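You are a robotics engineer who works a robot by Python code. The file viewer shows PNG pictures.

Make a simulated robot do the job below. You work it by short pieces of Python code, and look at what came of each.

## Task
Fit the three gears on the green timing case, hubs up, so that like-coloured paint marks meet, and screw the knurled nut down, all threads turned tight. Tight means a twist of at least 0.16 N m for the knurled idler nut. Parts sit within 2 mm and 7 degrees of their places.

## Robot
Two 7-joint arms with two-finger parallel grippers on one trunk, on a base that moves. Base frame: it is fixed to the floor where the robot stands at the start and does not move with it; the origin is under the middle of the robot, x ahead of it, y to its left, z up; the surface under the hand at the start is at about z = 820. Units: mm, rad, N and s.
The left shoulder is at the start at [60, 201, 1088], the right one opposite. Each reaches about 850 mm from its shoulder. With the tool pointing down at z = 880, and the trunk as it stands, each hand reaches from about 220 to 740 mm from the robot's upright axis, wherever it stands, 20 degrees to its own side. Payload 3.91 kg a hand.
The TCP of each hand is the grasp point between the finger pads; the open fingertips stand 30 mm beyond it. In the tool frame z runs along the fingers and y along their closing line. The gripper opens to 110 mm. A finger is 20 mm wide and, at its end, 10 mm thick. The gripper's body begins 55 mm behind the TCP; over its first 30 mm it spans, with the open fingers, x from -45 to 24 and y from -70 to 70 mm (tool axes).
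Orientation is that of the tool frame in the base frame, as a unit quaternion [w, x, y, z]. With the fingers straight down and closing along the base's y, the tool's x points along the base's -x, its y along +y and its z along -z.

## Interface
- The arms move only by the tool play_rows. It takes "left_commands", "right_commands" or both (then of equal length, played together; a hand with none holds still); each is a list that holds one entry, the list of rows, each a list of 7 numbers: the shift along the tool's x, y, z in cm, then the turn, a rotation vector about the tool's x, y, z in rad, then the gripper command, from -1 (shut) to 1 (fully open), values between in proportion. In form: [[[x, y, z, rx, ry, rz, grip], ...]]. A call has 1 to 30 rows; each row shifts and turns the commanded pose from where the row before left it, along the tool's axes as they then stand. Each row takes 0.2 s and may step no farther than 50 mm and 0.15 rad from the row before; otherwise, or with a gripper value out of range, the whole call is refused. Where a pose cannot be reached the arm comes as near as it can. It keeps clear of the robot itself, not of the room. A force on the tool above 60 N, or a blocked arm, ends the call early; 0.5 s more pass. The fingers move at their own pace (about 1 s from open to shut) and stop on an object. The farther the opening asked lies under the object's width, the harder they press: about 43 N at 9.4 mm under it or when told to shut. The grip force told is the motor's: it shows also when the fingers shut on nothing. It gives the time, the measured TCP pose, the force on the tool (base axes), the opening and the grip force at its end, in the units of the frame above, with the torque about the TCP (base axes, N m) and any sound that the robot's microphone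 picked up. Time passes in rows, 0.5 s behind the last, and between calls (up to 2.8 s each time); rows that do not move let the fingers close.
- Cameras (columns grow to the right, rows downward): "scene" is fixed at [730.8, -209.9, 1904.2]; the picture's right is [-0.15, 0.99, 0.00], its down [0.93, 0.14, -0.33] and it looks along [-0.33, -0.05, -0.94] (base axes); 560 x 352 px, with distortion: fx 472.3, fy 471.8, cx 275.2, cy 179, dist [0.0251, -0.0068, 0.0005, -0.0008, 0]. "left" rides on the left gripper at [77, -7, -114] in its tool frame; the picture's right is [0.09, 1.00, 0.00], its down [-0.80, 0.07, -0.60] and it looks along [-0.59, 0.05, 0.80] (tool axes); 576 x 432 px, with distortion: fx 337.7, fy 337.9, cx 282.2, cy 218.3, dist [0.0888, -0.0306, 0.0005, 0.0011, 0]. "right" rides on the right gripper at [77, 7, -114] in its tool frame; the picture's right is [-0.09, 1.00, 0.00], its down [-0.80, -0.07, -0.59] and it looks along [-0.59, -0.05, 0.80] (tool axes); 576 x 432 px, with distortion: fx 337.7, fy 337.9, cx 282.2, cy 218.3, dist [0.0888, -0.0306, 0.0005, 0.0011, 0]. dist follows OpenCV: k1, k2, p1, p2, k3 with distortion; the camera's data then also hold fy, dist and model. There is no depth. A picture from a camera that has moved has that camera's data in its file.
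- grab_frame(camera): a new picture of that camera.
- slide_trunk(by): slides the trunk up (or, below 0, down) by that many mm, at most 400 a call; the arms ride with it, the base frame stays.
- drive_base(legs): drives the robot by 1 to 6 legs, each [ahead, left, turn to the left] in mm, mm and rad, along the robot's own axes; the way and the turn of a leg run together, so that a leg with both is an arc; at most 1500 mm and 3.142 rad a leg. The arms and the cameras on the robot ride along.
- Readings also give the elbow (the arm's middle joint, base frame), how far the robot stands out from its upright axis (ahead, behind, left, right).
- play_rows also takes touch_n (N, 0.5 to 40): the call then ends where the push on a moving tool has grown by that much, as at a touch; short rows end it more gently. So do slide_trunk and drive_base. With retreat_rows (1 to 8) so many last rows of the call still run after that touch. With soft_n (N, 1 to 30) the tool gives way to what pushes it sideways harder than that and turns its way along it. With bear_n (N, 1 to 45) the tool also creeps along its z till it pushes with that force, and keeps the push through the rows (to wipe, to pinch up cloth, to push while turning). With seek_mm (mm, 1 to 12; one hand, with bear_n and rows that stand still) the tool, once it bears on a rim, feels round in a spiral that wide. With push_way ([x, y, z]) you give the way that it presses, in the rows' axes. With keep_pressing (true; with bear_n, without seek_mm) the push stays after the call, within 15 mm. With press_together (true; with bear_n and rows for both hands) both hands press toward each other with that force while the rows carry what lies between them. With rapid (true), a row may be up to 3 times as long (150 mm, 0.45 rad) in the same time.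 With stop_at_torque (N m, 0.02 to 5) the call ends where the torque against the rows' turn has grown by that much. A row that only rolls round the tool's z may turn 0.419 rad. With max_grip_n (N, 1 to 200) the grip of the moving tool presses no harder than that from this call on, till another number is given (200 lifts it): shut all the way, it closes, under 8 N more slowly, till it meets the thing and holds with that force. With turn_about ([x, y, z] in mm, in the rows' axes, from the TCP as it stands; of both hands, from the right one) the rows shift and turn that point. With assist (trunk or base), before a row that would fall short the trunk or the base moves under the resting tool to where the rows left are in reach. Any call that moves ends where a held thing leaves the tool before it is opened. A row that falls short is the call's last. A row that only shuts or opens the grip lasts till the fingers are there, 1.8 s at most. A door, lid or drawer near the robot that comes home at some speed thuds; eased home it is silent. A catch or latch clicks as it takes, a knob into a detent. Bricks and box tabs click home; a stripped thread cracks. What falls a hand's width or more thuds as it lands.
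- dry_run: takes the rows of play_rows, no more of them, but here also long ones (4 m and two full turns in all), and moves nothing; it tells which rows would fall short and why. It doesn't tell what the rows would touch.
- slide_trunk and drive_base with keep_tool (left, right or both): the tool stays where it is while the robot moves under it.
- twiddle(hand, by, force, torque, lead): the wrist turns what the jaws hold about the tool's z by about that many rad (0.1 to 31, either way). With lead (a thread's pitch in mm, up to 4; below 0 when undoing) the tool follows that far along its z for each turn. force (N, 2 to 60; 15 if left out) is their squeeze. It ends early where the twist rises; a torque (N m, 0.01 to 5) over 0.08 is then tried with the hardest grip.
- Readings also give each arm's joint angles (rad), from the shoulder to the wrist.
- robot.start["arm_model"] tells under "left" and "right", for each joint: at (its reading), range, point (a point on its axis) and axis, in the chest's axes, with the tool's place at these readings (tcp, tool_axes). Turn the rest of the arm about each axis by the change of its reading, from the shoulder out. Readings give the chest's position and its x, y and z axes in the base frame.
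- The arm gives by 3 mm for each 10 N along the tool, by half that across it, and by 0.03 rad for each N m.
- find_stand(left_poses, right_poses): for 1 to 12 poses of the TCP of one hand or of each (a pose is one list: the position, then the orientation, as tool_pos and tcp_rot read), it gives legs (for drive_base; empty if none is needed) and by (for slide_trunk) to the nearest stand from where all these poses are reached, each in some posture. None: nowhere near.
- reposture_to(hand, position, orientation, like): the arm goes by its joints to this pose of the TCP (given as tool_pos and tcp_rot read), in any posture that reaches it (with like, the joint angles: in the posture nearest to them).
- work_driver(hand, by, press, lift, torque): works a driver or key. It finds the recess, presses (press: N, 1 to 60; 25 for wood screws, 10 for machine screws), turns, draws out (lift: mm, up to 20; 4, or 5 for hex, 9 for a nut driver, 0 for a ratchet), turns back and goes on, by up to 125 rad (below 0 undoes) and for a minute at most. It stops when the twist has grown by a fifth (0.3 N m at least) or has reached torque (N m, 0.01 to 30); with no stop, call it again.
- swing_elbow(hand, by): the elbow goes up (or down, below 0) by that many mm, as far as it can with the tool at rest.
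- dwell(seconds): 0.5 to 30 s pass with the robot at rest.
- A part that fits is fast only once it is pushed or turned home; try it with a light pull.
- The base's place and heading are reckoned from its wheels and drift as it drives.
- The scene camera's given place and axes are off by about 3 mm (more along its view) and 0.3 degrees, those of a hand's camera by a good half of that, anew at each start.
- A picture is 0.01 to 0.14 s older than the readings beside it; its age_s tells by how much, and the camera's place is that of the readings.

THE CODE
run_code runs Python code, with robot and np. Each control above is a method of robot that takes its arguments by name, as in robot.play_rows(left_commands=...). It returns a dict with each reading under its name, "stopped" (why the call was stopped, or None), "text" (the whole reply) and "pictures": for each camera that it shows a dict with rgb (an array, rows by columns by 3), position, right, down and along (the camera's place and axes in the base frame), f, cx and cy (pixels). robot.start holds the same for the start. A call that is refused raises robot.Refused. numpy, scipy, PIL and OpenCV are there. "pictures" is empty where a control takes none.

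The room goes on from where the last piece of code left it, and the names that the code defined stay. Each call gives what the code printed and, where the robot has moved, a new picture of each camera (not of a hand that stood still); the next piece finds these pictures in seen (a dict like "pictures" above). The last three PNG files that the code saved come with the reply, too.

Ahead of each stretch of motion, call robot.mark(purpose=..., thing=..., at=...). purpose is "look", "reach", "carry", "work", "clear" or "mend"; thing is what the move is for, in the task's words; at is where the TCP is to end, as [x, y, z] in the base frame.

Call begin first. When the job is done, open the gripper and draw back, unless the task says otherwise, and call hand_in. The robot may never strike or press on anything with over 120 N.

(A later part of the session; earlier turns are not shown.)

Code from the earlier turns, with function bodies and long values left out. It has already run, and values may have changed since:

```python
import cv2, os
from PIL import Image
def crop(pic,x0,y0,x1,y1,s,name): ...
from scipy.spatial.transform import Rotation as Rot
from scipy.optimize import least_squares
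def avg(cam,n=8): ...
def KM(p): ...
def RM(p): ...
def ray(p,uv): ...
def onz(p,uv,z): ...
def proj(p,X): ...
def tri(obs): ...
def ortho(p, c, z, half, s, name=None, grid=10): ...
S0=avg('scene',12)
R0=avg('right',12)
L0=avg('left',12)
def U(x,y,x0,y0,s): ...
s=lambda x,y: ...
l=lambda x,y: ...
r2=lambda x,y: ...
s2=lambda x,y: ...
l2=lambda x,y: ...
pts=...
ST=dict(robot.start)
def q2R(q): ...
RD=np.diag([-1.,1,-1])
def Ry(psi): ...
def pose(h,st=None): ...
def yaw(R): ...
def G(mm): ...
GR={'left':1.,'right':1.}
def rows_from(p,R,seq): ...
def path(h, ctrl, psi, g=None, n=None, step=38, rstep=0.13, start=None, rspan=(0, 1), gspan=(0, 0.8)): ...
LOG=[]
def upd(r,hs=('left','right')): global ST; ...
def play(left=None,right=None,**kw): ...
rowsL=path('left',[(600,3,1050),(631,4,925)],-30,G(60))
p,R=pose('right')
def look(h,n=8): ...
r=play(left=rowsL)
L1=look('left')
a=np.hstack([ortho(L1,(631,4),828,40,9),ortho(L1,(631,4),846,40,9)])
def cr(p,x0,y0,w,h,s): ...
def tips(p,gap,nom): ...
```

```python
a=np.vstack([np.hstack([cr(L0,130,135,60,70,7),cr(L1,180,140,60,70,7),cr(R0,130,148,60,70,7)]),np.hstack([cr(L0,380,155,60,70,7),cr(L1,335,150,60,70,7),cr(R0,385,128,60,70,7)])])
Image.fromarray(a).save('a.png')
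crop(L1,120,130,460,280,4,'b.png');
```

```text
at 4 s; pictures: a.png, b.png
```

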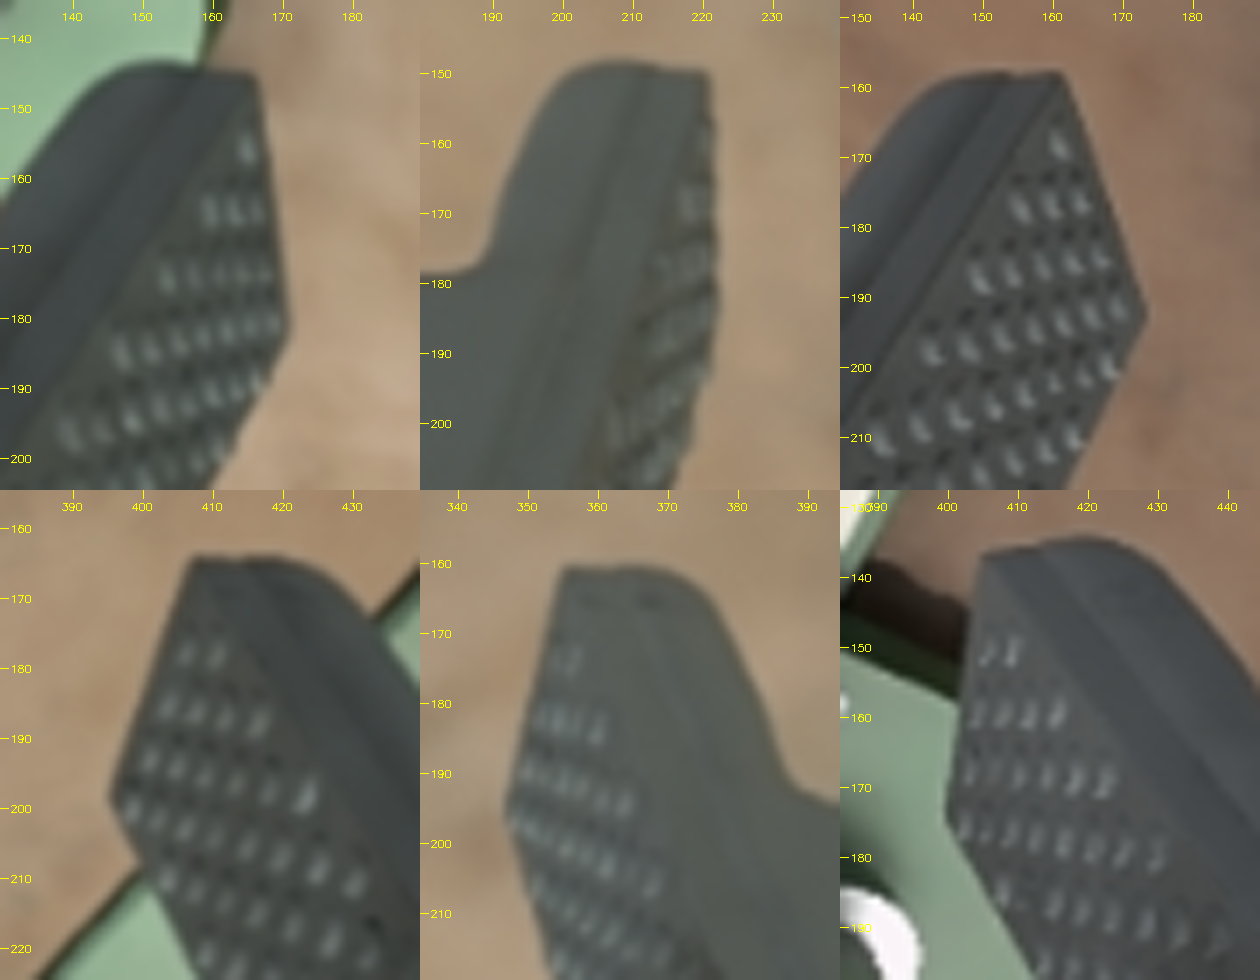

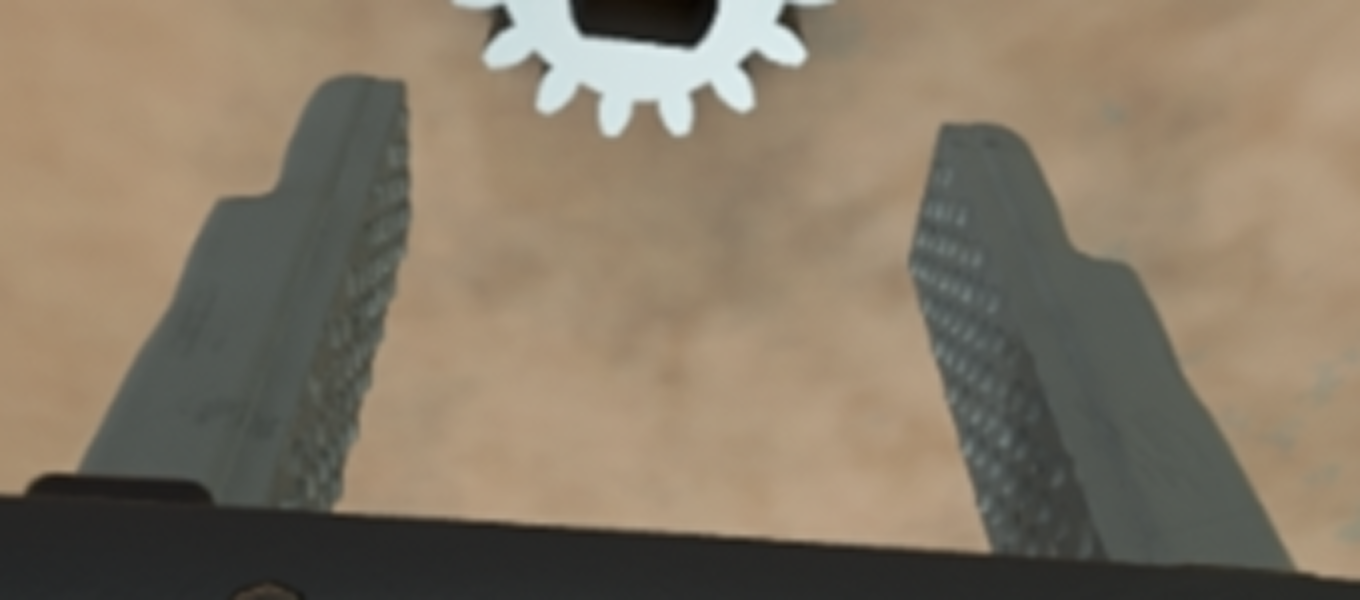

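```python
FT=[('left',L0,110.2,[(166.3,145),(171,181.5),(406.5,164),(395,198.5)]),('left',L1,60.8,[(221,149.8),(222.3,186),(354.7,160.5),(346.5,196)]),('right',R0,110.2,[(161.3,157.8),(173.5,192.3),(404.8,136.8),(399.5,174)])]
def res(v):
    out=[]
    for h,p,gap,uv in FT:
        t,R=p['tool']; d=v[0:3] if h=='left' else v[3:6]; w=v[6]; y=gap/2+v[7]
        X=(np.array([[w,-y,30],[-w,-y,30],[w,y,30],[-w,y,30]])-d)@R.T+t
        out.append((proj(p,X)-uv).ravel())
    return np.concatenate(out)
f=least_squares(res,[0,0,0,0,0,0,10,0]);print(f.x,f.fun)
from scipy.ndimage import map_coordinates
MOD=3.5
def gear_pts(N,m=MOD):
    rp=m*N/2; rb=rp*np.cos(np.radians(20)); inv=lambda a:np.tan(a)-a
    P=[];Nn=[]
    for k in range(N):
        a0=2*np.pi*k/N; er=np.array([np.cos(a0),np.sin(a0)]); et=np.array([-er[1],er[0]])
        P.append(er*(rp+m));Nn.append(er)
        for sg in(-1,1):
            for dr,hw,sl in((0,2.55,.33),(1.7,1.85,.48)):
                P.append(er*(rp+dr)+sg*hw*et); n=sg*et+sl*er; Nn.append(n/np.linalg.norm(n))
    kind=np.tile([0,1,2,1,2],N)
    return np.array(P),np.array(Nn),kind
def rot2(a): a=np.radians(a); return np.array([[np.cos(a),-np.sin(a)],[np.sin(a),np.cos(a)]])
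def edges(p,X,Nw,rng=2.5,sign=-1,ch=(0,.3,.7),thr=6):
    im=p['rgbf']@np.array(ch); uv=proj(p,X); T=np.cross([0,0,1.],Nw); tt=proj(p,X+.05*T)-uv; tt/=np.linalg.norm(tt,axis=1)[:,None]
    n=np.c_[tt[:,1],-tt[:,0]]; n*=np.sign(((proj(p,X+.05*Nw)-uv)*n).sum(1))[:,None]
    s=np.arange(-rng-1,rng+1.01,.1); Q=uv[:,None]+s[None,:,None]*n[:,None]
    v=map_coordinates(im,[Q[...,1],Q[...,0]],order=3,mode='nearest')
    g=sign*(v[:,15:-5]-v[:,5:-15]); ss=s[10:-10]; i=g.argmax(1); gm=g.max(1)
    ok=(i>0)&(i<len(ss)-1)&(gm>thr)&(uv[:,0]>4)&(uv[:,0]<im.shape[1]-5)&(uv[:,1]>4)&(uv[:,1]<im.shape[0]-5)
    w=np.clip(g-.6*gm[:,None],0,None)*(np.abs(ss[None]-ss[i][:,None])<1.3); d=(w*ss).sum(1)/(w.sum(1)+1e-9)
    return uv+d[:,None]*n,n,ok
def gear_model(N,v):
    # v: x,y,z,tooth angle,tip bias,flank bias1,flank bias2
    P,Nn,kind=gear_pts(N); P=P+Nn*np.array(v[4:7])[kind][:,None]; Rr=rot2(v[3])
    return np.c_[P@Rr.T+v[:2],np.full(len(P),v[2])],np.c_[Nn@Rr.T,np.zeros(len(P))]
def D_model(v,r0,f0):
    # v: x,y,z,flat normal angle,r,flat distance
    if f0 is None: a=np.linspace(0,2*np.pi,48,endpoint=False); Nn=np.c_[np.cos(a),np.sin(a)]; P=Nn*v[4]
    else:
        a0=np.arccos(f0/r0); a=np.linspace(a0+.2,2*np.pi-a0-.2,40); Nn=np.c_[np.cos(a),np.sin(a)]; P=Nn*v[4]
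        t=np.linspace(-1,1,20)*(r0*np.sin(a0)-1.6); P=np.r_[P,np.c_[np.full(20,v[5]),t]]; Nn=np.r_[Nn,np.tile([1,0],(20,1))]
    Rr=rot2(v[3]); return np.c_[P@Rr.T+v[:2],np.full(len(P),v[2])],np.c_[Nn@Rr.T,np.zeros(len(P))]
def fit(p,model,v0,free,sign=-1,mask=None,rngs=(3,2,1.5,1.2),**kw):
    v=np.array(v0,float); free=list(free)
    for rng in rngs:
        X,Nw=model(v); E,n,ok=edges(p,X,Nw,rng,sign,**kw)
        if mask is not None: ok&=mask(X,Nw,E)
        def rs(u):
            w=v.copy(); w[free]=u; return ((proj(p,model(w)[0])-E)*n).sum(1)[ok]
        f=least_squares(rs,v[free],loss='cauchy',f_scale=.3); v[free]=f.x
    return dict(v=v,E=E,n=n,ok=ok,rms=np.median(np.abs(f.fun))*1.48,p=p,model=model)
def show(fs,s=8,m=8):
    p=fs[0]['p']; A=np.vstack([proj(p,f['model'](f['v'])[0]) for f in fs]); x0,y0=np.maximum(A.min(0).astype(int)-m,0); x1,y1=A.max(0).astype(int)+m
    c=cr(p,x0,y0,x1-x0,y1-y0,s)
    for f in fs:
        for a in proj(p,f['model'](f['v'])[0]): cv2.circle(c,(int((a[0]-x0+.5)*s),int((a[1]-y0+.5)*s)),2,(255,0,0),-1)
        for a in f['E'][f['ok']]: cv2.circle(c,(int((a[0]-x0+.5)*s),int((a[1]-y0+.5)*s)),1,(0,255,0),-1)
    return c
def save(ims,name):
    H=max(i.shape[0] for i in ims); Image.fromarray(np.hstack([np.pad(i,((0,H-i.shape[0]),(0,4),(0,0))) for i in ims])).save(name)
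def pr(n,f): print(n,f['v'],'n',f['ok'].sum(),'rms %.2f'%f['rms']); return f
gm=lambda N:(lambda v:gear_model(N,v)); dm=lambda r,f=None:(lambda v:D_model(v,r,f))
f1=pr('small L1',fit(L1,gm(16),[632.5,2.7,828,9.5,0,0,0],[0,1,2,3,5,6]))
f2=pr('bore L1',fit(L1,dm(11,7),[632,3,846,329,11,7],[0,1,3,4,5],sign=1))
f3=pr('big L0',fit(L0,gm(32),[458,37,828,1.5,0,0,0],[0,1,2,3,5,6]))
f4=pr('bore L0',fit(L0,dm(14,10),[457.5,37.5,846,331,14,10],[0,1,3,4,5],sign=1))
f5=pr('small L0',fit(L0,gm(16),[634,5,828,9.5,0,0,0],[0,1,3,4,5,6],rngs=(1.5,1.2,1)))
save([show([f1,f2],6),show([f3,f4],6)],'a.png')
```

```text
[ 4.998 -2.335 -0.817 -1.404 -1.381 -3.297  9.672  1.03 ] [-0.145 -0.289  0.005 -0.028  0.24   0.105 -0.279 -0.159  0.236  0.397 -0.189  0.089  0.125  0.408 -0.019 -0.565  0.181 -0.529 -0.157 -0.035  0.046 -0.005
 -0.077  0.588]
small L1 [631.364   3.253 831.984   9.23    0.      0.086   0.199] n 80 rms 0.09
bore L1 [632.22    2.862 846.    327.842  11.192   7.079] n 60 rms 0.08
big L0 [456.836  36.978 831.647   1.205   0.      0.3     0.348] n 160 rms 0.14
bore L0 [457.613  37.342 846.    331.747  13.759   9.317] n 60 rms 0.06
small L0 [634.012   4.696 828.      9.309   0.075   0.507   0.638] n 77 rms 0.13
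at 4 s; pictures: a.png
```

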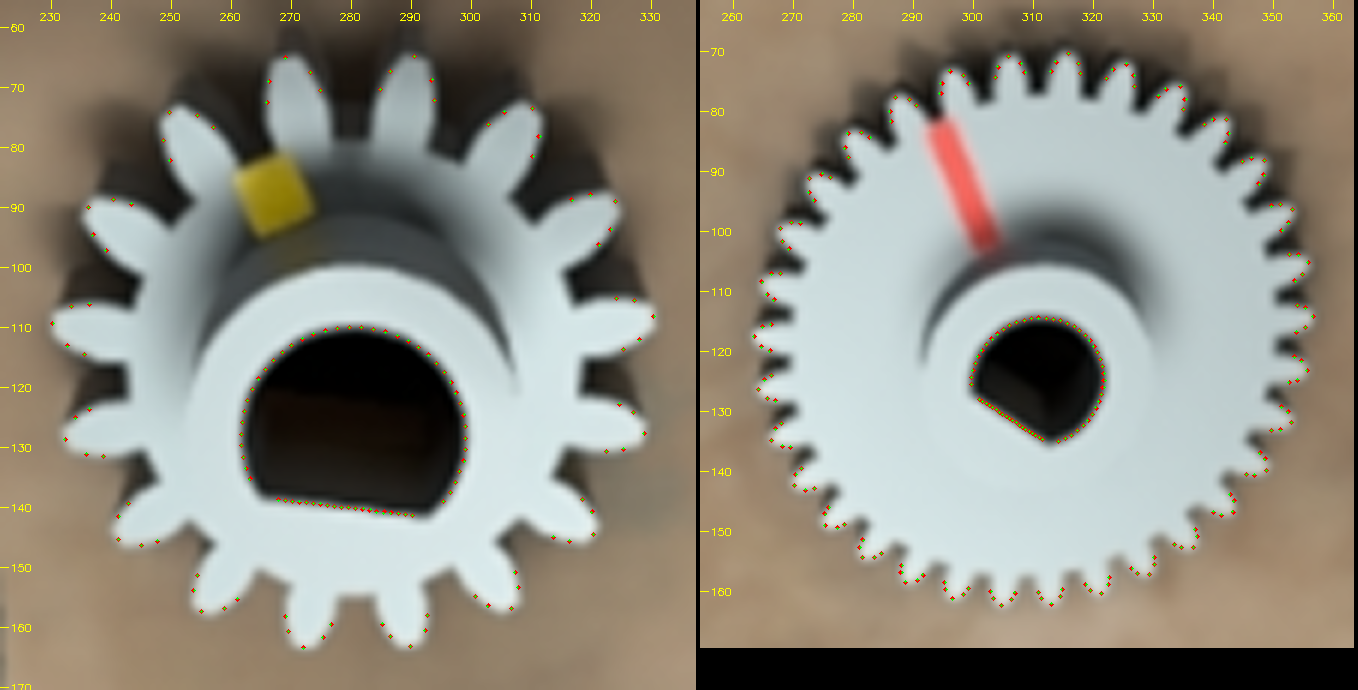

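```python
OFF={'left':np.array([5.0,-2.33,-.82,0,0,0]),'right':np.array([-1.4,-1.38,-3.3,0,0,0])}
def cal(p,h,o=None):
    o=OFF[h] if o is None else o; t,R=p['tool']; q=dict(p); q['position']=p['position']+R@o[:3]
    W=Rot.from_rotvec(R@o[3:6]).as_matrix()
    for k in('right','down','along'): q[k]=W@p[k]
    return q
Z=lambda g,n=1:[[0,0,0,0,0,0,g]]*n
rows=path('left',[(625.9,3.7,900),(625.9,3.7,865.5)],-30,G(48),n=6)+Z(G(48))+Z(-1)
r=play(left=rows)
L2=look('left'); c=cal(L2,'left')
def nofing(p,hw,wx=12):
    t,R=p['tool']
    def m(X,Nw,E):
        ok=np.ones(len(X),bool); c=R.T@(p['position']-t); T=(X-t)@R
        for z in np.arange(-55,30.1,2.5):
            Q=c+(T-c)*((z-c[2])/(T[:,2]-c[2]))[:,None]
            ok&=~((np.abs(Q[:,0])<wx)&(np.abs(Q[:,1])>hw-1.5)&(np.abs(Q[:,1])<hw+(14 if z>5 else 24)))
        return ok&(E[:,1]<240)
    return m
g1=pr('small L2',fit(c,gm(16),[625.9,3.7,832.8,9.2,0,0,0],[0,1,2,3,5,6],mask=nofing(c,16),rngs=(5,3,2,1.5)))
g2=pr('bore L2',fit(c,dm(11,7),[625.9,3.7,849,328,11,7],[0,1,3,4,5],sign=1,rngs=(5,3,2,1.5)))
save([show([g1,g2],6)],'a.png')
```

```text
t 6.4 stopped: None {'left_mean force': [-0.37, 0.07, 0.08], 'right_mean force': [-0.14, 0.04, -0.1], "left joints allow a turn about the tool's z of": [3.142, -3.316]}
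  left [627.9   5.9 865.9] yaw -29.91 z [ 0.001 -0.002 -1.   ] F [-0.1, -0.3, -0.2] M [0.01, -0.07, -0.03] gap 32.0 42.9 q [-0.298, 1.321, 0.014, 0.81, -0.38, 1.143, -0.038]
cam in tool [  76.133   -8.92  -111.574] [-0.593  0.052  0.804]
small L2 [626.77    4.172 831.53    9.524   0.      0.032   0.159] n 35 rms 0.10
bore L2 [625.981   4.503 849.    328.186  11.028   7.074] n 60 rms 0.11
at 6 s; pictures: scene, left, a.png
```

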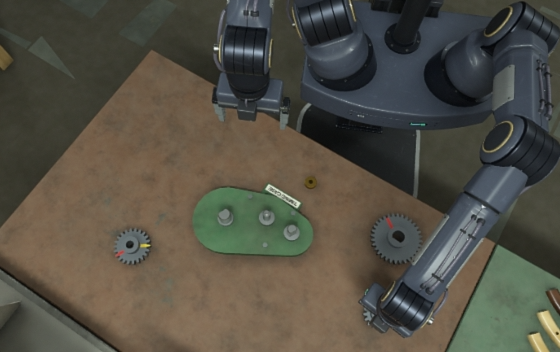

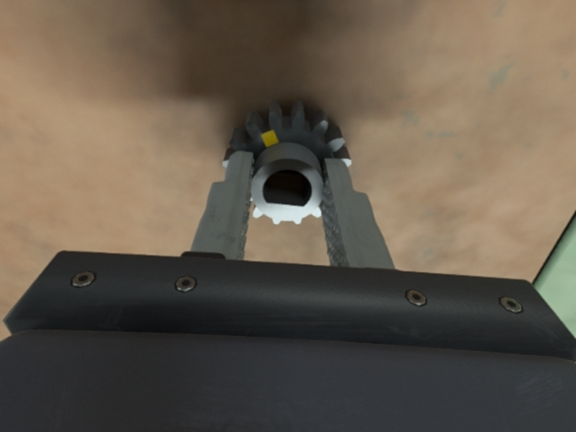

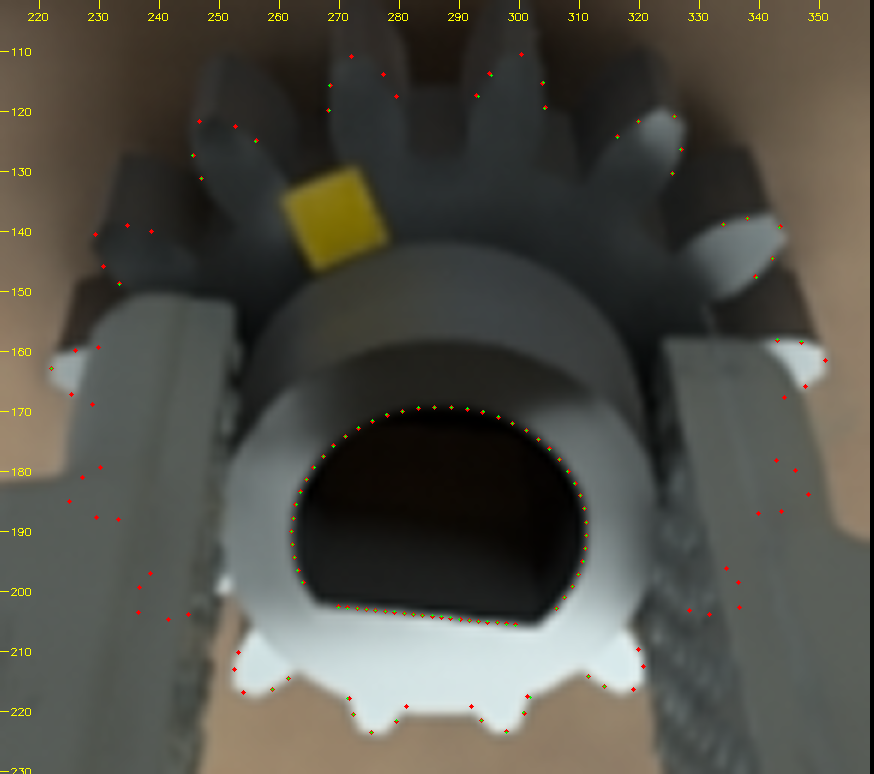

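```python
print(r['pictures'].keys()); 
if 'left' in r['pictures']: print(r['pictures']['left']['position'],r['pictures']['left']['along'])
print(L2['position'],L2['along'],seen['left']['position'],seen['left']['along'])
for i in range(4): print(robot.grab_frame(camera='left')['pictures']['left']['position'])
AM=robot.start['arm_model']
def fk(h,st):
    m=AM[h]; q=np.array(st[h+'_joint angles'])-m['at']; p=np.array(m['tcp'],float); R=np.array(m['tool_axes']).T
    for j in range(6,-1,-1):
        ax=np.array(m['axis'][j]); W=Rot.from_rotvec(ax/np.linalg.norm(ax)*q[j]).as_matrix(); p=W@(p-m['point'][j])+m['point'][j]; R=W@R
    C=np.array(st['chest axes']).T; return C@p+st['chest position'],C@R
for st in [robot.start]+LOG:
    for h in('left','right'):
        p,R=fk(h,st); print(h,p,st[h+'_tool_pos'],p-st[h+'_tool_pos'],R[:,2],st['chest position'])
print(r['text'])
```

```text
dict_keys([])
[557.3  36.4 977.3] [ 0.541 -0.252 -0.802] [557.3  36.4 977.3] [ 0.541 -0.252 -0.802]
[557.3  36.4 977.3]
[557.3  36.4 977.3]
[557.3  36.4 977.3]
[557.3  36.4 977.3]
left [ 375.808   -4.524 1144.911] [376.1, -5.4, 1144.2] [-0.292  0.876  0.711] [ 0.001  0.001 -1.   ] [0.7, -1.4, 1087.5]
right [ 316.157 -313.054 1092.437] [318.1, -313.8, 1092.1] [-1.943  0.746  0.337] [ 0.001 -0.    -1.   ] [0.7, -1.4, 1087.5]
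left [630.772   5.05  927.947] [630.6, 4.8, 926.8] [0.172 0.25  1.147] [ 0.001  0.003 -1.   ] [2.7, -0.8, 1087.4]
right [ 316.744 -312.237 1092.229] [318.1, -313.9, 1092.3] [-1.356  1.663 -0.071] [-0.003  0.001 -1.   ] [2.7, -0.8, 1087.4]
left [626.884   6.434 865.547] [627.9, 5.9, 865.9] [-1.016  0.534 -0.353] [ 0.003 -0.004 -1.   ] [2.7, -0.8, 1087.4]
right [ 316.744 -312.238 1092.198] [318.1, -313.9, 1092.3] [-1.356  1.662 -0.102] [-0.003  0.001 -1.   ] [2.7, -0.8, 1087.4]
clock: 6.4
left_tool_pos: [627.9, 5.9, 865.9]
left_tcp_rot: [0.001, 0.258, 0.966, -0.001]
left_ft_force: [-0.1, -0.3, -0.2]
left_mean force: [-0.37, 0.07, 0.08]
left_moment: [0.01, -0.07, -0.03]
left_finger_gap: 32.0
left_finger_force: 42.9
left_joint angles: [-0.298, 1.321, 0.014, 0.81, -0.38, 1.143, -0.038]
left_elbow: [373.1, 138.1, 1200.5]
right_tool_pos: [318.1, -313.9, 1092.3]
right_tcp_rot: [-0.001, 0.0, 1.0, 0.001]
right_ft_force: [0.0, 0.4, -0.2]
right_mean force: [-0.14, 0.04, -0.1]
right_moment: [0.02, 0.01, 0.02]
right_finger_gap: 110.2
right_finger_force: 0.1
right_joint angles: [-0.271, -0.12, -0.36, 2.011, -0.414, 1.241, 0.049]
right_elbow: [21.1, -328.5, 1399.8]
left joints allow a turn about the tool's z of: [3.142, -3.316]
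trunk travel left (down, up): [-532.0, 58.0]
robot x, y, heading: [-0.5, -1.2, 0.003]
stands out: [678.0, 287.0, 289.0, 392.0]
chest position: [2.7, -0.8, 1087.4]
chest axes: [[1.0, 0.0, -0.0019], [0.0, 1.0, 0.0009], [0.0019, -0.0009, 1.0]]
at 6 s; pictures: none, as the robot has not moved
```

```python
def ortho_R(R): U_,S_,V_=np.linalg.svd(R); return U_@V_
MOUNT={}
for h,ps in(('left',[L0,L1,L2]),('right',[R0])):
    Rm=ortho_R(np.mean([RM(p)@p['tool'][1] for p in ps],0)); MOUNT[h]=[None,Rm]; print(Rm)
# the two mounts are mirror images
Mi=np.diag([-1,1,1.])@MOUNT['left'][1]@np.diag([1,-1,1.]); print(Mi)
MOUNT['right'][1]=ortho_R(.75*Mi+.25*MOUNT['right'][1])
def tcam(p,h,T=None,pos=None):
    t,R=T if T is not None else (np.zeros(3),np.eye(3)); q=dict(p); q['position']=t+R@(MOUNT[h][0] if pos is None else pos); q['right'],q['down'],q['along']=MOUNT[h][1]@R.T; q['tool']=(t,R); return q
FT.append(('left',L2,32.0,[(252.6,151.8),(np.nan,np.nan),(324.2,157.8),(np.nan,np.nan)]))
def res(v):
    out=[]
    for h,p,gap,uv in FT:
        w=v[6]; y=gap/2+v[7]
        out.append((proj(tcam(p,h,pos=v[0:3] if h=='left' else v[3:6]),[[w,-y,30],[-w,-y,30],[w,y,30],[-w,y,30]])-uv).ravel())
    return np.nan_to_num(np.concatenate(out))
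f=least_squares(res,[77,-7,-114,77,7,-114,10,0]);print(f.x,f.fun)
MOUNT['left'][0]=f.x[:3];MOUNT['right'][0]=f.x[3:6]
names='cx cy ix iy kx ky zc rc ztc ac rtc fc ztk ak rtk fk zs rs zt rt'.split()
CV=np.array([471,-362,456.5,-267.5,483,-205.5,848,17.5,882,221,12.3,8,882,37,9.3,6.3,879,8,894,4.3])
def case_model(v):
    d=dict(zip(names,v)); parts=[D_model([d['cx'],d['cy'],d['zc'],0,d['rc']],1,None),D_model([d['ix'],d['iy'],d['zc'],0,d['rc']],1,None),D_model([d['kx'],d['ky'],d['zc'],0,d['rc']],1,None),
      D_model([d['cx'],d['cy'],d['ztc'],d['ac'],d['rtc'],d['fc']],12.3,8.6),D_model([d['kx'],d['ky'],d['ztk'],d['ak'],d['rtk'],d['fk']],9.3,6.3),
      D_model([d['ix'],d['iy'],d['zs'],0,d['rs']],1,None),D_model([d['ix'],d['iy'],d['zt'],0,d['rt']],1,None)]
    return np.vstack([a for a,b in parts]),np.vstack([b for a,b in parts])
PID=np.repeat(np.arange(7),[48,48,48,60,60,48,48])
def vis(p,X,cyls):
    ok=np.ones(len(X),bool); c=p['position']
    for (x,y,z0,z1,r_) in cyls:
        for z in np.linspace(z0,z1,12):
            Q=c+(X-c)*((z-c[2])/(X[:,2]-c[2]))[:,None]; ok&=~((np.hypot(Q[:,0]-x,Q[:,1]-y)<r_)&(z>X[:,2]+.5))
    return ok
def case_cyls(v):
    d=dict(zip(names,v)); return [(d['cx'],d['cy'],d['zc'],d['ztc'],15.5),(d['kx'],d['ky'],d['zc'],d['ztk'],12.5),(d['ix'],d['iy'],d['zc'],d['zs'],10.5),(d['ix'],d['iy'],d['zs'],d['zt'],6.5)]
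def adj(p,o):
    q=dict(p); q['position']=p['position']+o[:3]; W=Rot.from_rotvec(np.array(o[3:6])*1e-3).as_matrix()
    for k in('right','down','along'): q[k]=W@p[k]
    if 'tool' in p: t,R=p['tool']; q['tool']=(q['position']+W@(t-p['position']),W@R)
    return q
def ba(views,CV,freeze=False,rngs=(3,2,1.5,1.2)):
    CV=CV.copy(); nv=0 if freeze else len(CV)
    for rng in rngs:
        X,Nw=case_model(CV)
        for w in views:
            q=adj(w['p'],w['o']); E,n,ok=edges(q,X,Nw,rng,-1,ch=(.4,0,.6),thr=w.get('thr',8)); ok&=vis(q,X,case_cyls(CV)+w.get('cyl',[]))&np.isin(PID,w.get('parts',range(7)))
            if 'mask' in w: ok&=w['mask'](X,Nw,E)
            w.update(E=E,n=n,ok=ok)
        def rs(u):
            X=case_model(CV if freeze else u[:nv])[0]; out=[]
            for i,w in enumerate(views):
                o=u[nv+7*i:nv+7*i+7]; e=(((proj(adj(w['p'],o),X)-w['E'])*w['n']).sum(1)+o[6])[w['ok']]/.3
                out+= [np.sign(e)*np.sqrt(np.log1p(e*e)),o/np.array([w['sp']]*3+[w['sr']]*3+[.15])]
            return np.concatenate(out)
        f=least_squares(rs,np.concatenate(([] if freeze else [CV])+[w['o'] for w in views]),max_nfev=40)
        if not freeze: CV=f.x[:nv]
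        for i,w in enumerate(views): w['o']=f.x[nv+7*i:nv+7*i+7]
    for w in views:
        q=adj(w['p'],w['o']); w['q']=q; e=(((proj(q,case_model(CV)[0])-w['E'])*w['n']).sum(1)+w['o'][6])[w['ok']]; print('view',w['o'],'n',len(e),'rms %.2f'%(1.48*np.median(abs(e))))
    return CV
def vshow(w,CV,s=6): return show([dict(p=w['q'],model=case_model,v=CV,E=w['E'],ok=w['ok'])],s)
def init(p,uv,X):
    d=ray(p,uv)[0]; e=np.array(X)-p['position']; return np.r_[e-d*(e@d),0,0,0,0]
cL0=tcam(L0,'left',L0['tool']); cR0=tcam(R0,'right',R0['tool']); tip=[456.5,-267.5,894]
VW=[dict(p=S0,o=init(S0,pts['idtop'][0][1],tip),sp=4,sr=5,parts=[0,1,2],thr=4),dict(p=cR0,o=init(cR0,pts['idtop'][1][1],tip),sp=1.5,sr=4),dict(p=cL0,o=init(cL0,pts['idtop'][2][1],tip),sp=1.5,sr=4)]
CV=ba(VW,CV)
def rep(CV):
    print({k:round(float(x),2) for k,x in zip(names,CV)}); a=CV[2:4]-CV[0:2]; b=CV[2:4]-CV[4:6]; print('dist',np.linalg.norm(a),np.linalg.norm(b),'dirs',np.degrees(np.arctan2(a[1],a[0])),np.degrees(np.arctan2(b[1],b[0]))%360)
rep(CV); save([vshow(VW[1],CV),vshow(VW[2],CV,5)],'a.png')
```

```text
[[ 0.088  0.996  0.001]
 [-0.801  0.071 -0.595]
 [-0.592  0.052  0.804]]
[[-0.088  0.996 -0.002]
 [-0.8   -0.072 -0.596]
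 [-0.594 -0.051  0.803]]
[[-0.088  0.996 -0.001]
 [-0.801 -0.071 -0.595]
 [-0.592 -0.052  0.804]]
[  79.664   -9.058 -114.829   76.509    6.456 -115.462    9.671    0.849] [-0.086 -0.16   0.06   0.244  0.392  0.206 -0.156  0.083  0.214 -0.095 -0.205 -0.248 -0.014 -0.073 -0.212 -0.91   0.182 -0.708 -0.153 -0.083  0.055  0.039
 -0.089  0.771 -0.112  0.564  0.     0.     0.082  0.328  0.     0.   ]
view [-1.395  0.887  0.656  2.234  3.202  1.991 -0.026] n 108 rms 0.08
view [ 0.002 -0.192  0.13   0.943  1.798 -2.883  0.168] n 304 rms 0.12
view [ 0.197  0.066 -0.221  0.449 -0.666  1.42   0.113] n 213 rms 0.11
{'cx': 468.64, 'cy': -361.46, 'ix': 453.37, 'iy': -267.85, 'kx': 479.88, 'ky': -206.59, 'zc': 852.84, 'rc': 18.05, 'ztc': 886.7, 'ac': 222.35, 'rtc': 11.92, 'fc': 8.44, 'ztk': 886.92, 'ak': 36.19, 'rtk': 9.06, 'fk': 5.8, 'zs': 882.99, 'rs': 7.61, 'zt': 898.75, 'rt': 3.85}
dist 94.84374736710242 66.75663581760871 dirs 99.26727808743097 246.59827855915245
at 6 s; pictures: a.png
```

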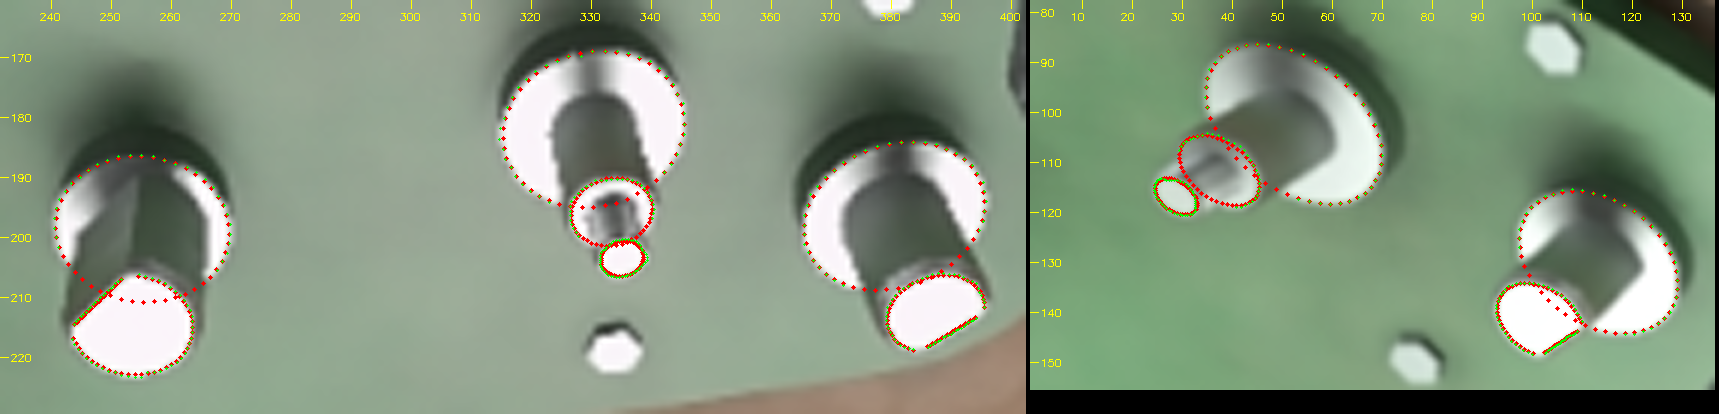

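```python
NOM={'left':np.array([77,-7,-114.]),'right':np.array([77,7,-114.])}
def est(h,p,verbose=True):
    st=p['st']; t,R=pose(h,st); t2,R2=fk(h,st); R3=RM(p).T@MOUNT[h][1]; t3=p['position']-R3@NOM[h]
    Rm=ortho_R(R+R2+R3); tm=(t+t2+t3)/3
    if verbose: print('est',tm,'yaw %.2f'%yaw(Rm),Rm[:,2],'|',t-tm,t2-tm,t3-tm)
    return tm,Rm
def look(h,n=8):
    p=avg(h,n)
    if h=='scene': return p
    p['st']=dict(ST); p['tool']=pose(h); p['raw']={k:p[k] for k in('position','right','down','along')}
    return tcam(p,h,est(h,p))
def after(T,rows):
    p,R=T
    for a in rows: p=p+R@np.array(a[:3])*10; R=R@Rot.from_rotvec(a[3:6]).as_matrix()
    return p,R
T=est('left',L2)
robot.mark(purpose='carry',thing='small gear',at=[480,-206.6,898])
rows=path('left',[(626.7,4.8,1000),(560,-110,1005),(507.3,-184.8,972)],38.5,-1,start=T,rspan=(.08,1))
print(len(rows)); r=play(left=rows)
L3=look('left'); R1=look('right')
Image.fromarray(R1['rgb']).save('b.png')
crop(L3,200,0,380,240,4,'a.png');
```

```text
est [627.526   5.394 864.991] yaw -29.90 [ 0.002 -0.003 -1.   ] | [0.374 0.506 0.909] [-0.642  1.04   0.557] [ 0.268 -1.546 -1.466]
15
t 9.9 stopped: None {"left joints allow a turn about the tool's z of": [4.712, -1.745]}
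  left [ 507.  -186.4  971.5] yaw 38.28 z [-0.003  0.001 -1.   ] F [-1.4, 0.0, -2.8] M [0.02, -0.03, 0.01] gap 32.0 43.4 q [-0.785, 1.258, -0.157, 0.826, -0.113, 1.297, 1.431]
est [ 505.884 -185.836  972.034] yaw 38.33 [-0.003 -0.    -1.   ] | [ 1.116 -0.564 -0.534] [-1.027  0.202  1.456] [-0.089  0.362 -0.922]
est [ 317.314 -313.403 1091.961] yaw -0.01 [-0.001  0.002 -1.   ] | [ 0.786 -0.597  0.339] [-0.352  0.484  0.784] [-0.435  0.113 -1.123]
at 10 s; pictures: scene, left, b.png, a.png
```

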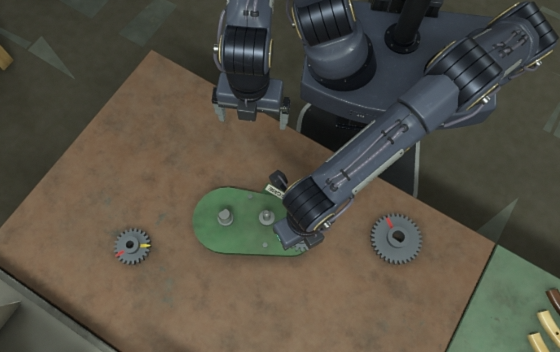

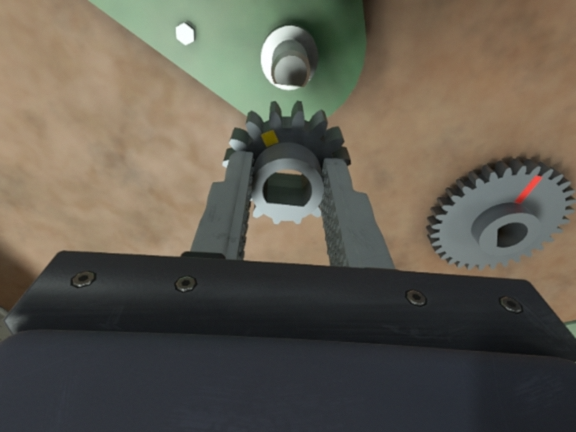

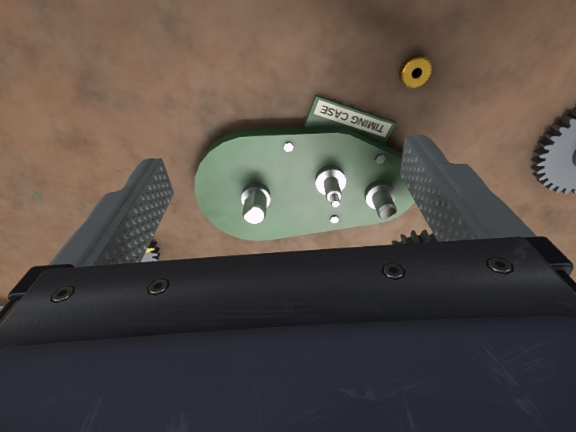

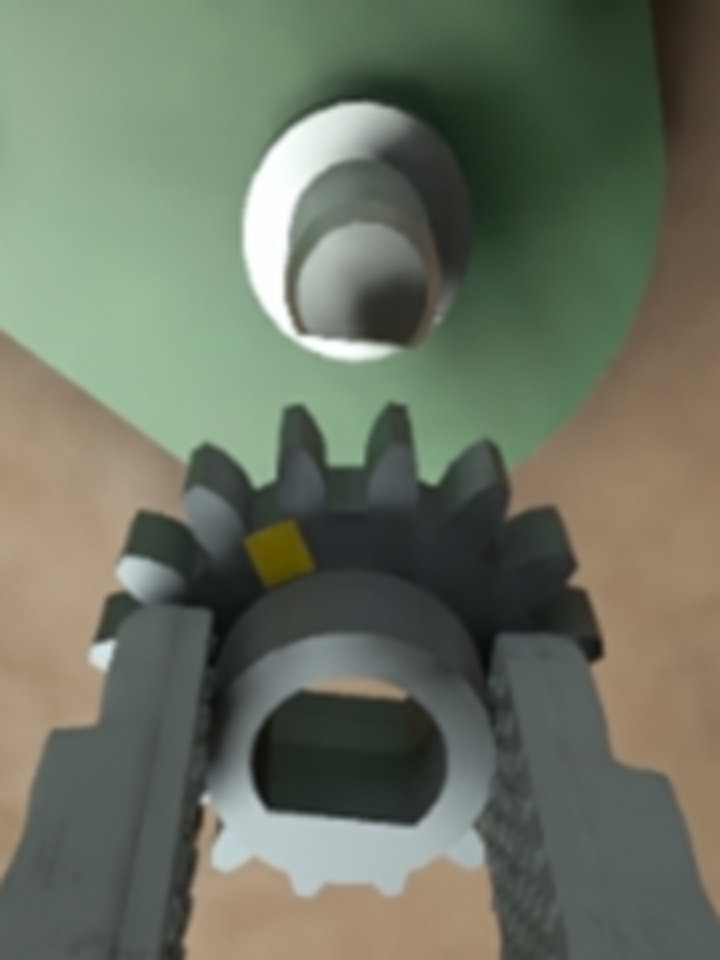

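```python
def w2t(p,X): t,R=p['tool']; return (np.array(X)-t)@R
t,R=L3['tool']
g1=pr('teeth',fit(L3,gm(16),[t[0],t[1],t[2]-32,9.5+68.3,0,0.03,0.16],[0,1,2,3],mask=nofing(L3,16),rngs=(3,2,1.5),thr=4))
g2=pr('bore',fit(L3,dm(11,7),[t[0],t[1],t[2]-15,36.4,11.05,7.07],[0,1,2,3],sign=1,rngs=(3,2,1.5)))
print('tool:',w2t(L3,g1['v'][:3]),w2t(L3,g2['v'][:3]))
k1=pr('collar',fit(L3,dm(18),[479.9,-206.6,852.8,0,18,0],[0,1,4],mask=lambda X,N,E:vis(L3,X,[(479.9,-206.6,853,887,11)]),ch=(.4,0,.6)))
k2=pr('flat',fit(L3,dm(9.3,6.3),[k1['v'][0],k1['v'][1],886.9,36.4,9.06,5.8],[3,5],sign=1,mask=lambda X,N,E:np.arange(60)>=40))
print('tool:',w2t(L3,k1['v'][:3]))
b1=pr('big',fit(L3,gm(32),[452,35,832.5,1.2,0,0.1,0.2],[0,1,3,4],thr=4,rngs=(3,2,1.5,1.2),mask=lambda X,N,E:N@np.array([0.2,-1,0])>-.3))
save([show([g1,g2],5),show([k1,k2],9)],'a.png'); save([show([b1],6)],'b.png')
```

```text
teeth [ 506.996 -184.814  939.3     77.784    0.       0.03     0.16 ] n 25 rms 0.11
bore [ 506.115 -185.661  957.647   36.062   11.05     7.07 ] n 50 rms 0.08
tool: [-1.579  0.066 32.73 ] [-0.322 -0.026 14.386]
collar [ 480.964 -206.174  852.8      0.      18.201    0.   ] n 34 rms 0.12
flat [ 480.964 -206.174  886.9     38.514    9.06     6.094] n 20 rms 0.11
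tool: [ 31.895  -0.666 119.305]
big [453.234  35.711 832.5     1.265  -0.083   0.1     0.2  ] n 90 rms 0.17
at 10 s; pictures: a.png, b.png
```

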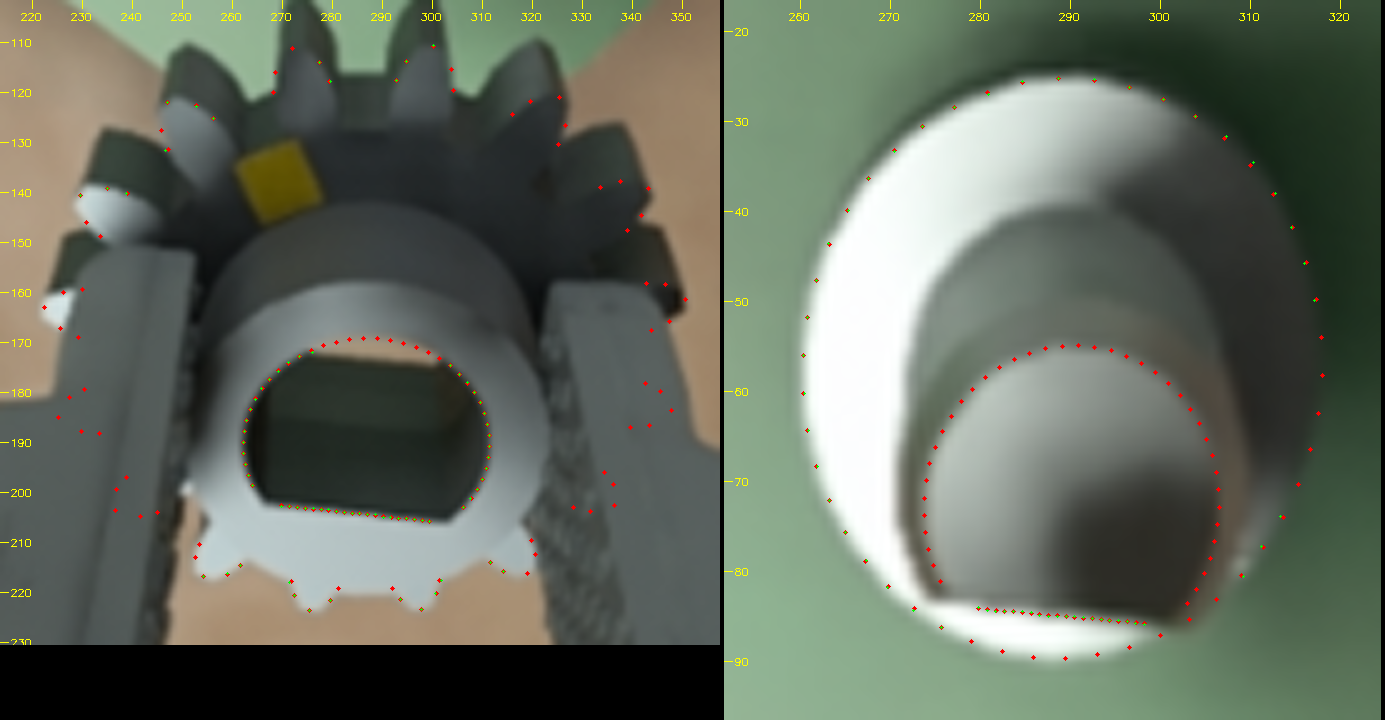

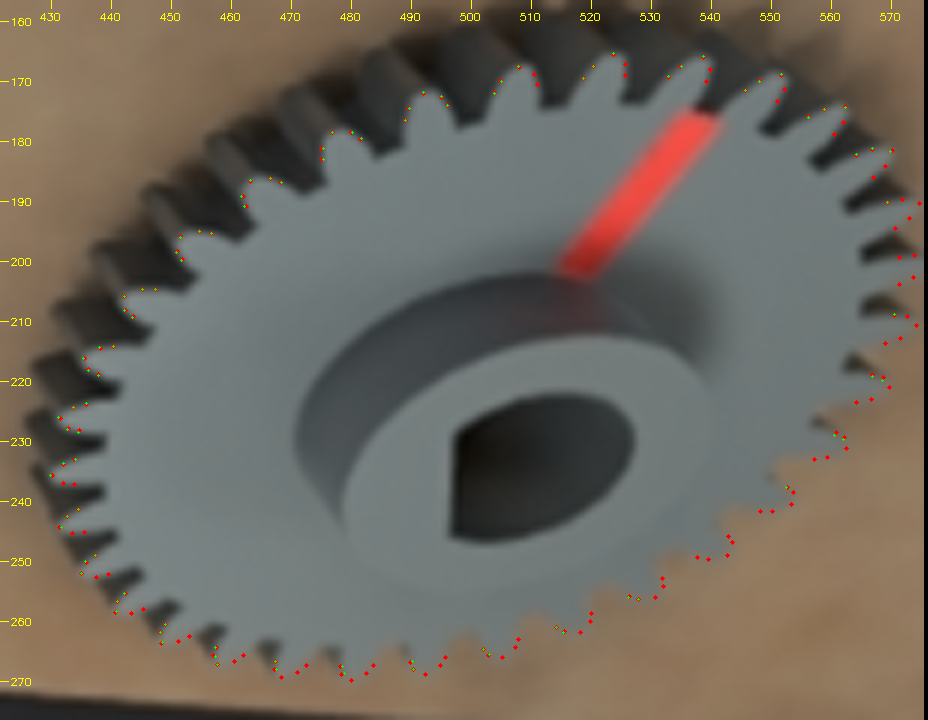

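```python
t,R=L3['tool']; tg=t+np.array([-25.85,-21.1,0])
rows=path('left',[(tg[0],tg[1],965),(tg[0],tg[1],940)],39.1,start=(t,R),n=5)
r=play(left=rows)
r=play(left=[[0,0,.4,0,0,0,-1]]*12,touch_n=6)
L4=look('left'); R2=look('right')
crop(R2,300,110,450,240,7,'a.png');
```

```text
t 11.4 stopped: None {"left joints allow a turn about the tool's z of": [4.887, -1.745]}
  left [ 480.6 -206.2  939. ] yaw 39.15 z [ 0.001 -0.004 -1.   ] F [-0.4, 0.0, -2.8] M [-0.04, -0.03, 0.0] gap 32.0 43.0 q [-0.831, 1.29, -0.157, 0.901, -0.105, 1.196, 1.503]
t 13.9 stopped: stopped in row 10 (left hand): the force on the tool changed by as much as was asked; the commanded pose now lies on the row's line, as far along as the tool got {"left joints allow a turn about the tool's z of": [4.887, -1.745], 'stopped in row 10 (left hand)': "the force on the tool changed by as much as was asked; the commanded pose now lies on the row's line, as far along as the tool got"}
  left [ 479.9 -205.8  907.4] yaw 39.26 z [-0.005  0.002 -1.   ] F [-0.8, -0.1, -2.6] M [0.01, 0.02, 0.02] gap 32.0 43.7 q [-0.819, 1.342, -0.159, 0.902, -0.103, 1.15, 1.503]
est [ 479.942 -206.601  907.802] yaw 39.26 [-0.005  0.002 -1.   ] | [-0.042  0.801 -0.402] [-0.461 -0.237  0.877] [ 0.504 -0.564 -0.475]
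est [ 317.314 -313.623 1091.889] yaw -0.05 [-0.002  0.002 -1.   ] | [ 0.886 -0.477  0.411] [-0.552  0.231  0.641] [-0.334  0.246 -1.052]
at 14 s; pictures: scene, left, a.png
```

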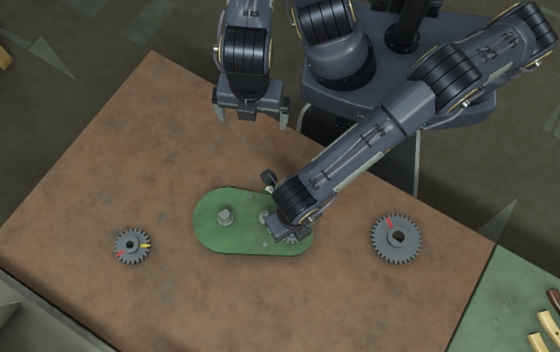

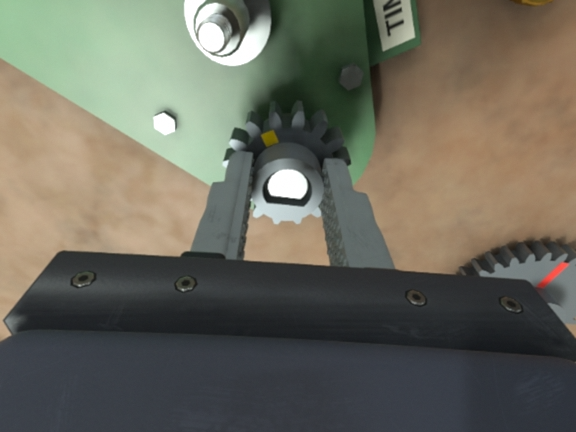

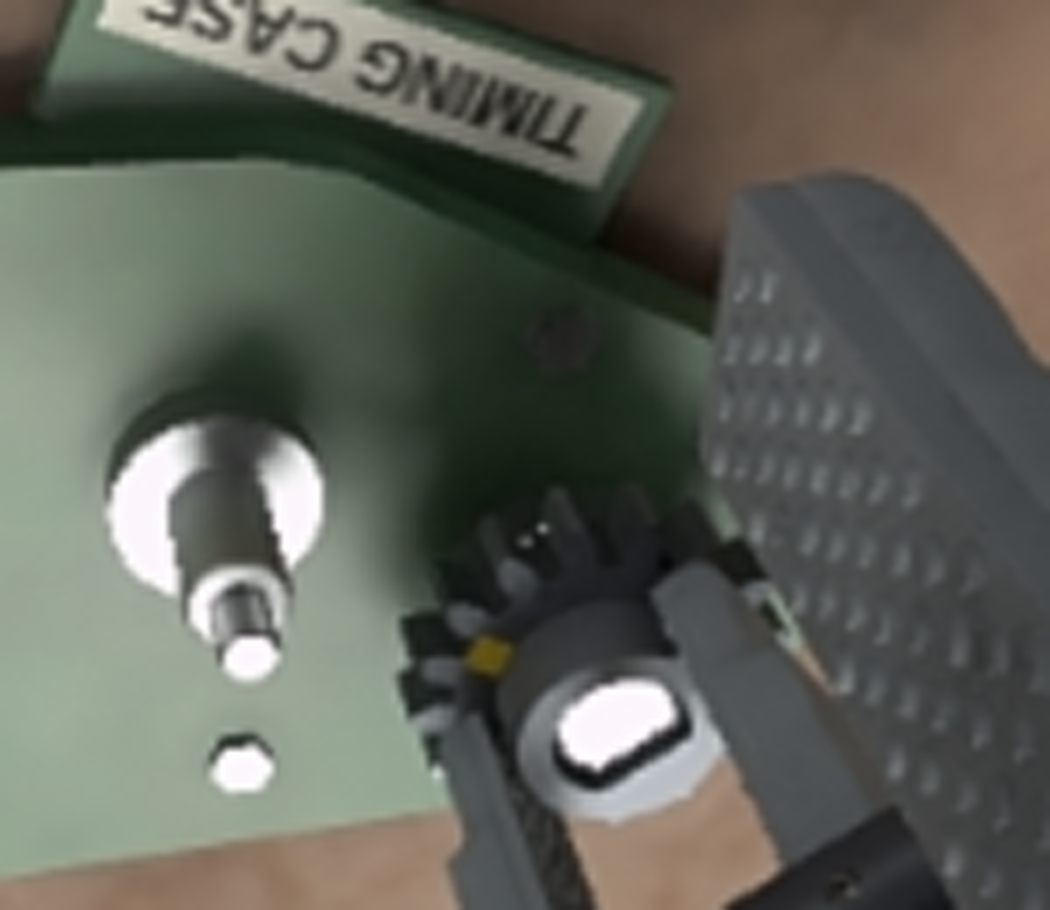

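```python
robot.mark(purpose='work',thing='small gear',at=[480,-206.6,898])
r=play(left=[[0,0,.2,0,0,0,-1]]*8,touch_n=15)
L5=look('left'); R3=look('right')
save([cr(R3,300,130,150,110,5),cr(L5,215,95,145,140,5)],'a.png')
```

```text
t 16.3 stopped: stopped in row 8 (left hand): the force on the tool changed by as much as was asked; the commanded pose now lies on the row's line, as far along as the tool got {"left joints allow a turn about the tool's z of": [4.887, -1.745], 'stopped in row 8 (left hand)': "the force on the tool changed by as much as was asked; the commanded pose now lies on the row's line, as far along as the tool got"}
  left [ 479.9 -206.4  898.7] yaw 39.26 z [ 0.003  0.003 -1.   ] F [-3.6, 2.1, -1.0] M [0.06, 0.0, -0.01] gap 32.0 43.2 q [-0.817, 1.353, -0.162, 0.913, -0.103, 1.124, 1.503]
est [ 479.972 -206.923  898.699] yaw 39.26 [ 0.002  0.001 -1.   ] | [-0.072  0.523  0.001] [-0.869  0.706  0.334] [ 0.941 -1.229 -0.335]
est [ 317.332 -313.64  1091.971] yaw -0.01 [-0.001  0.001 -1.   ] | [ 0.768 -0.46   0.329] [-0.346  0.213  0.683] [-0.422  0.247 -1.012]
at 16 s; pictures: scene, left, a.png
```

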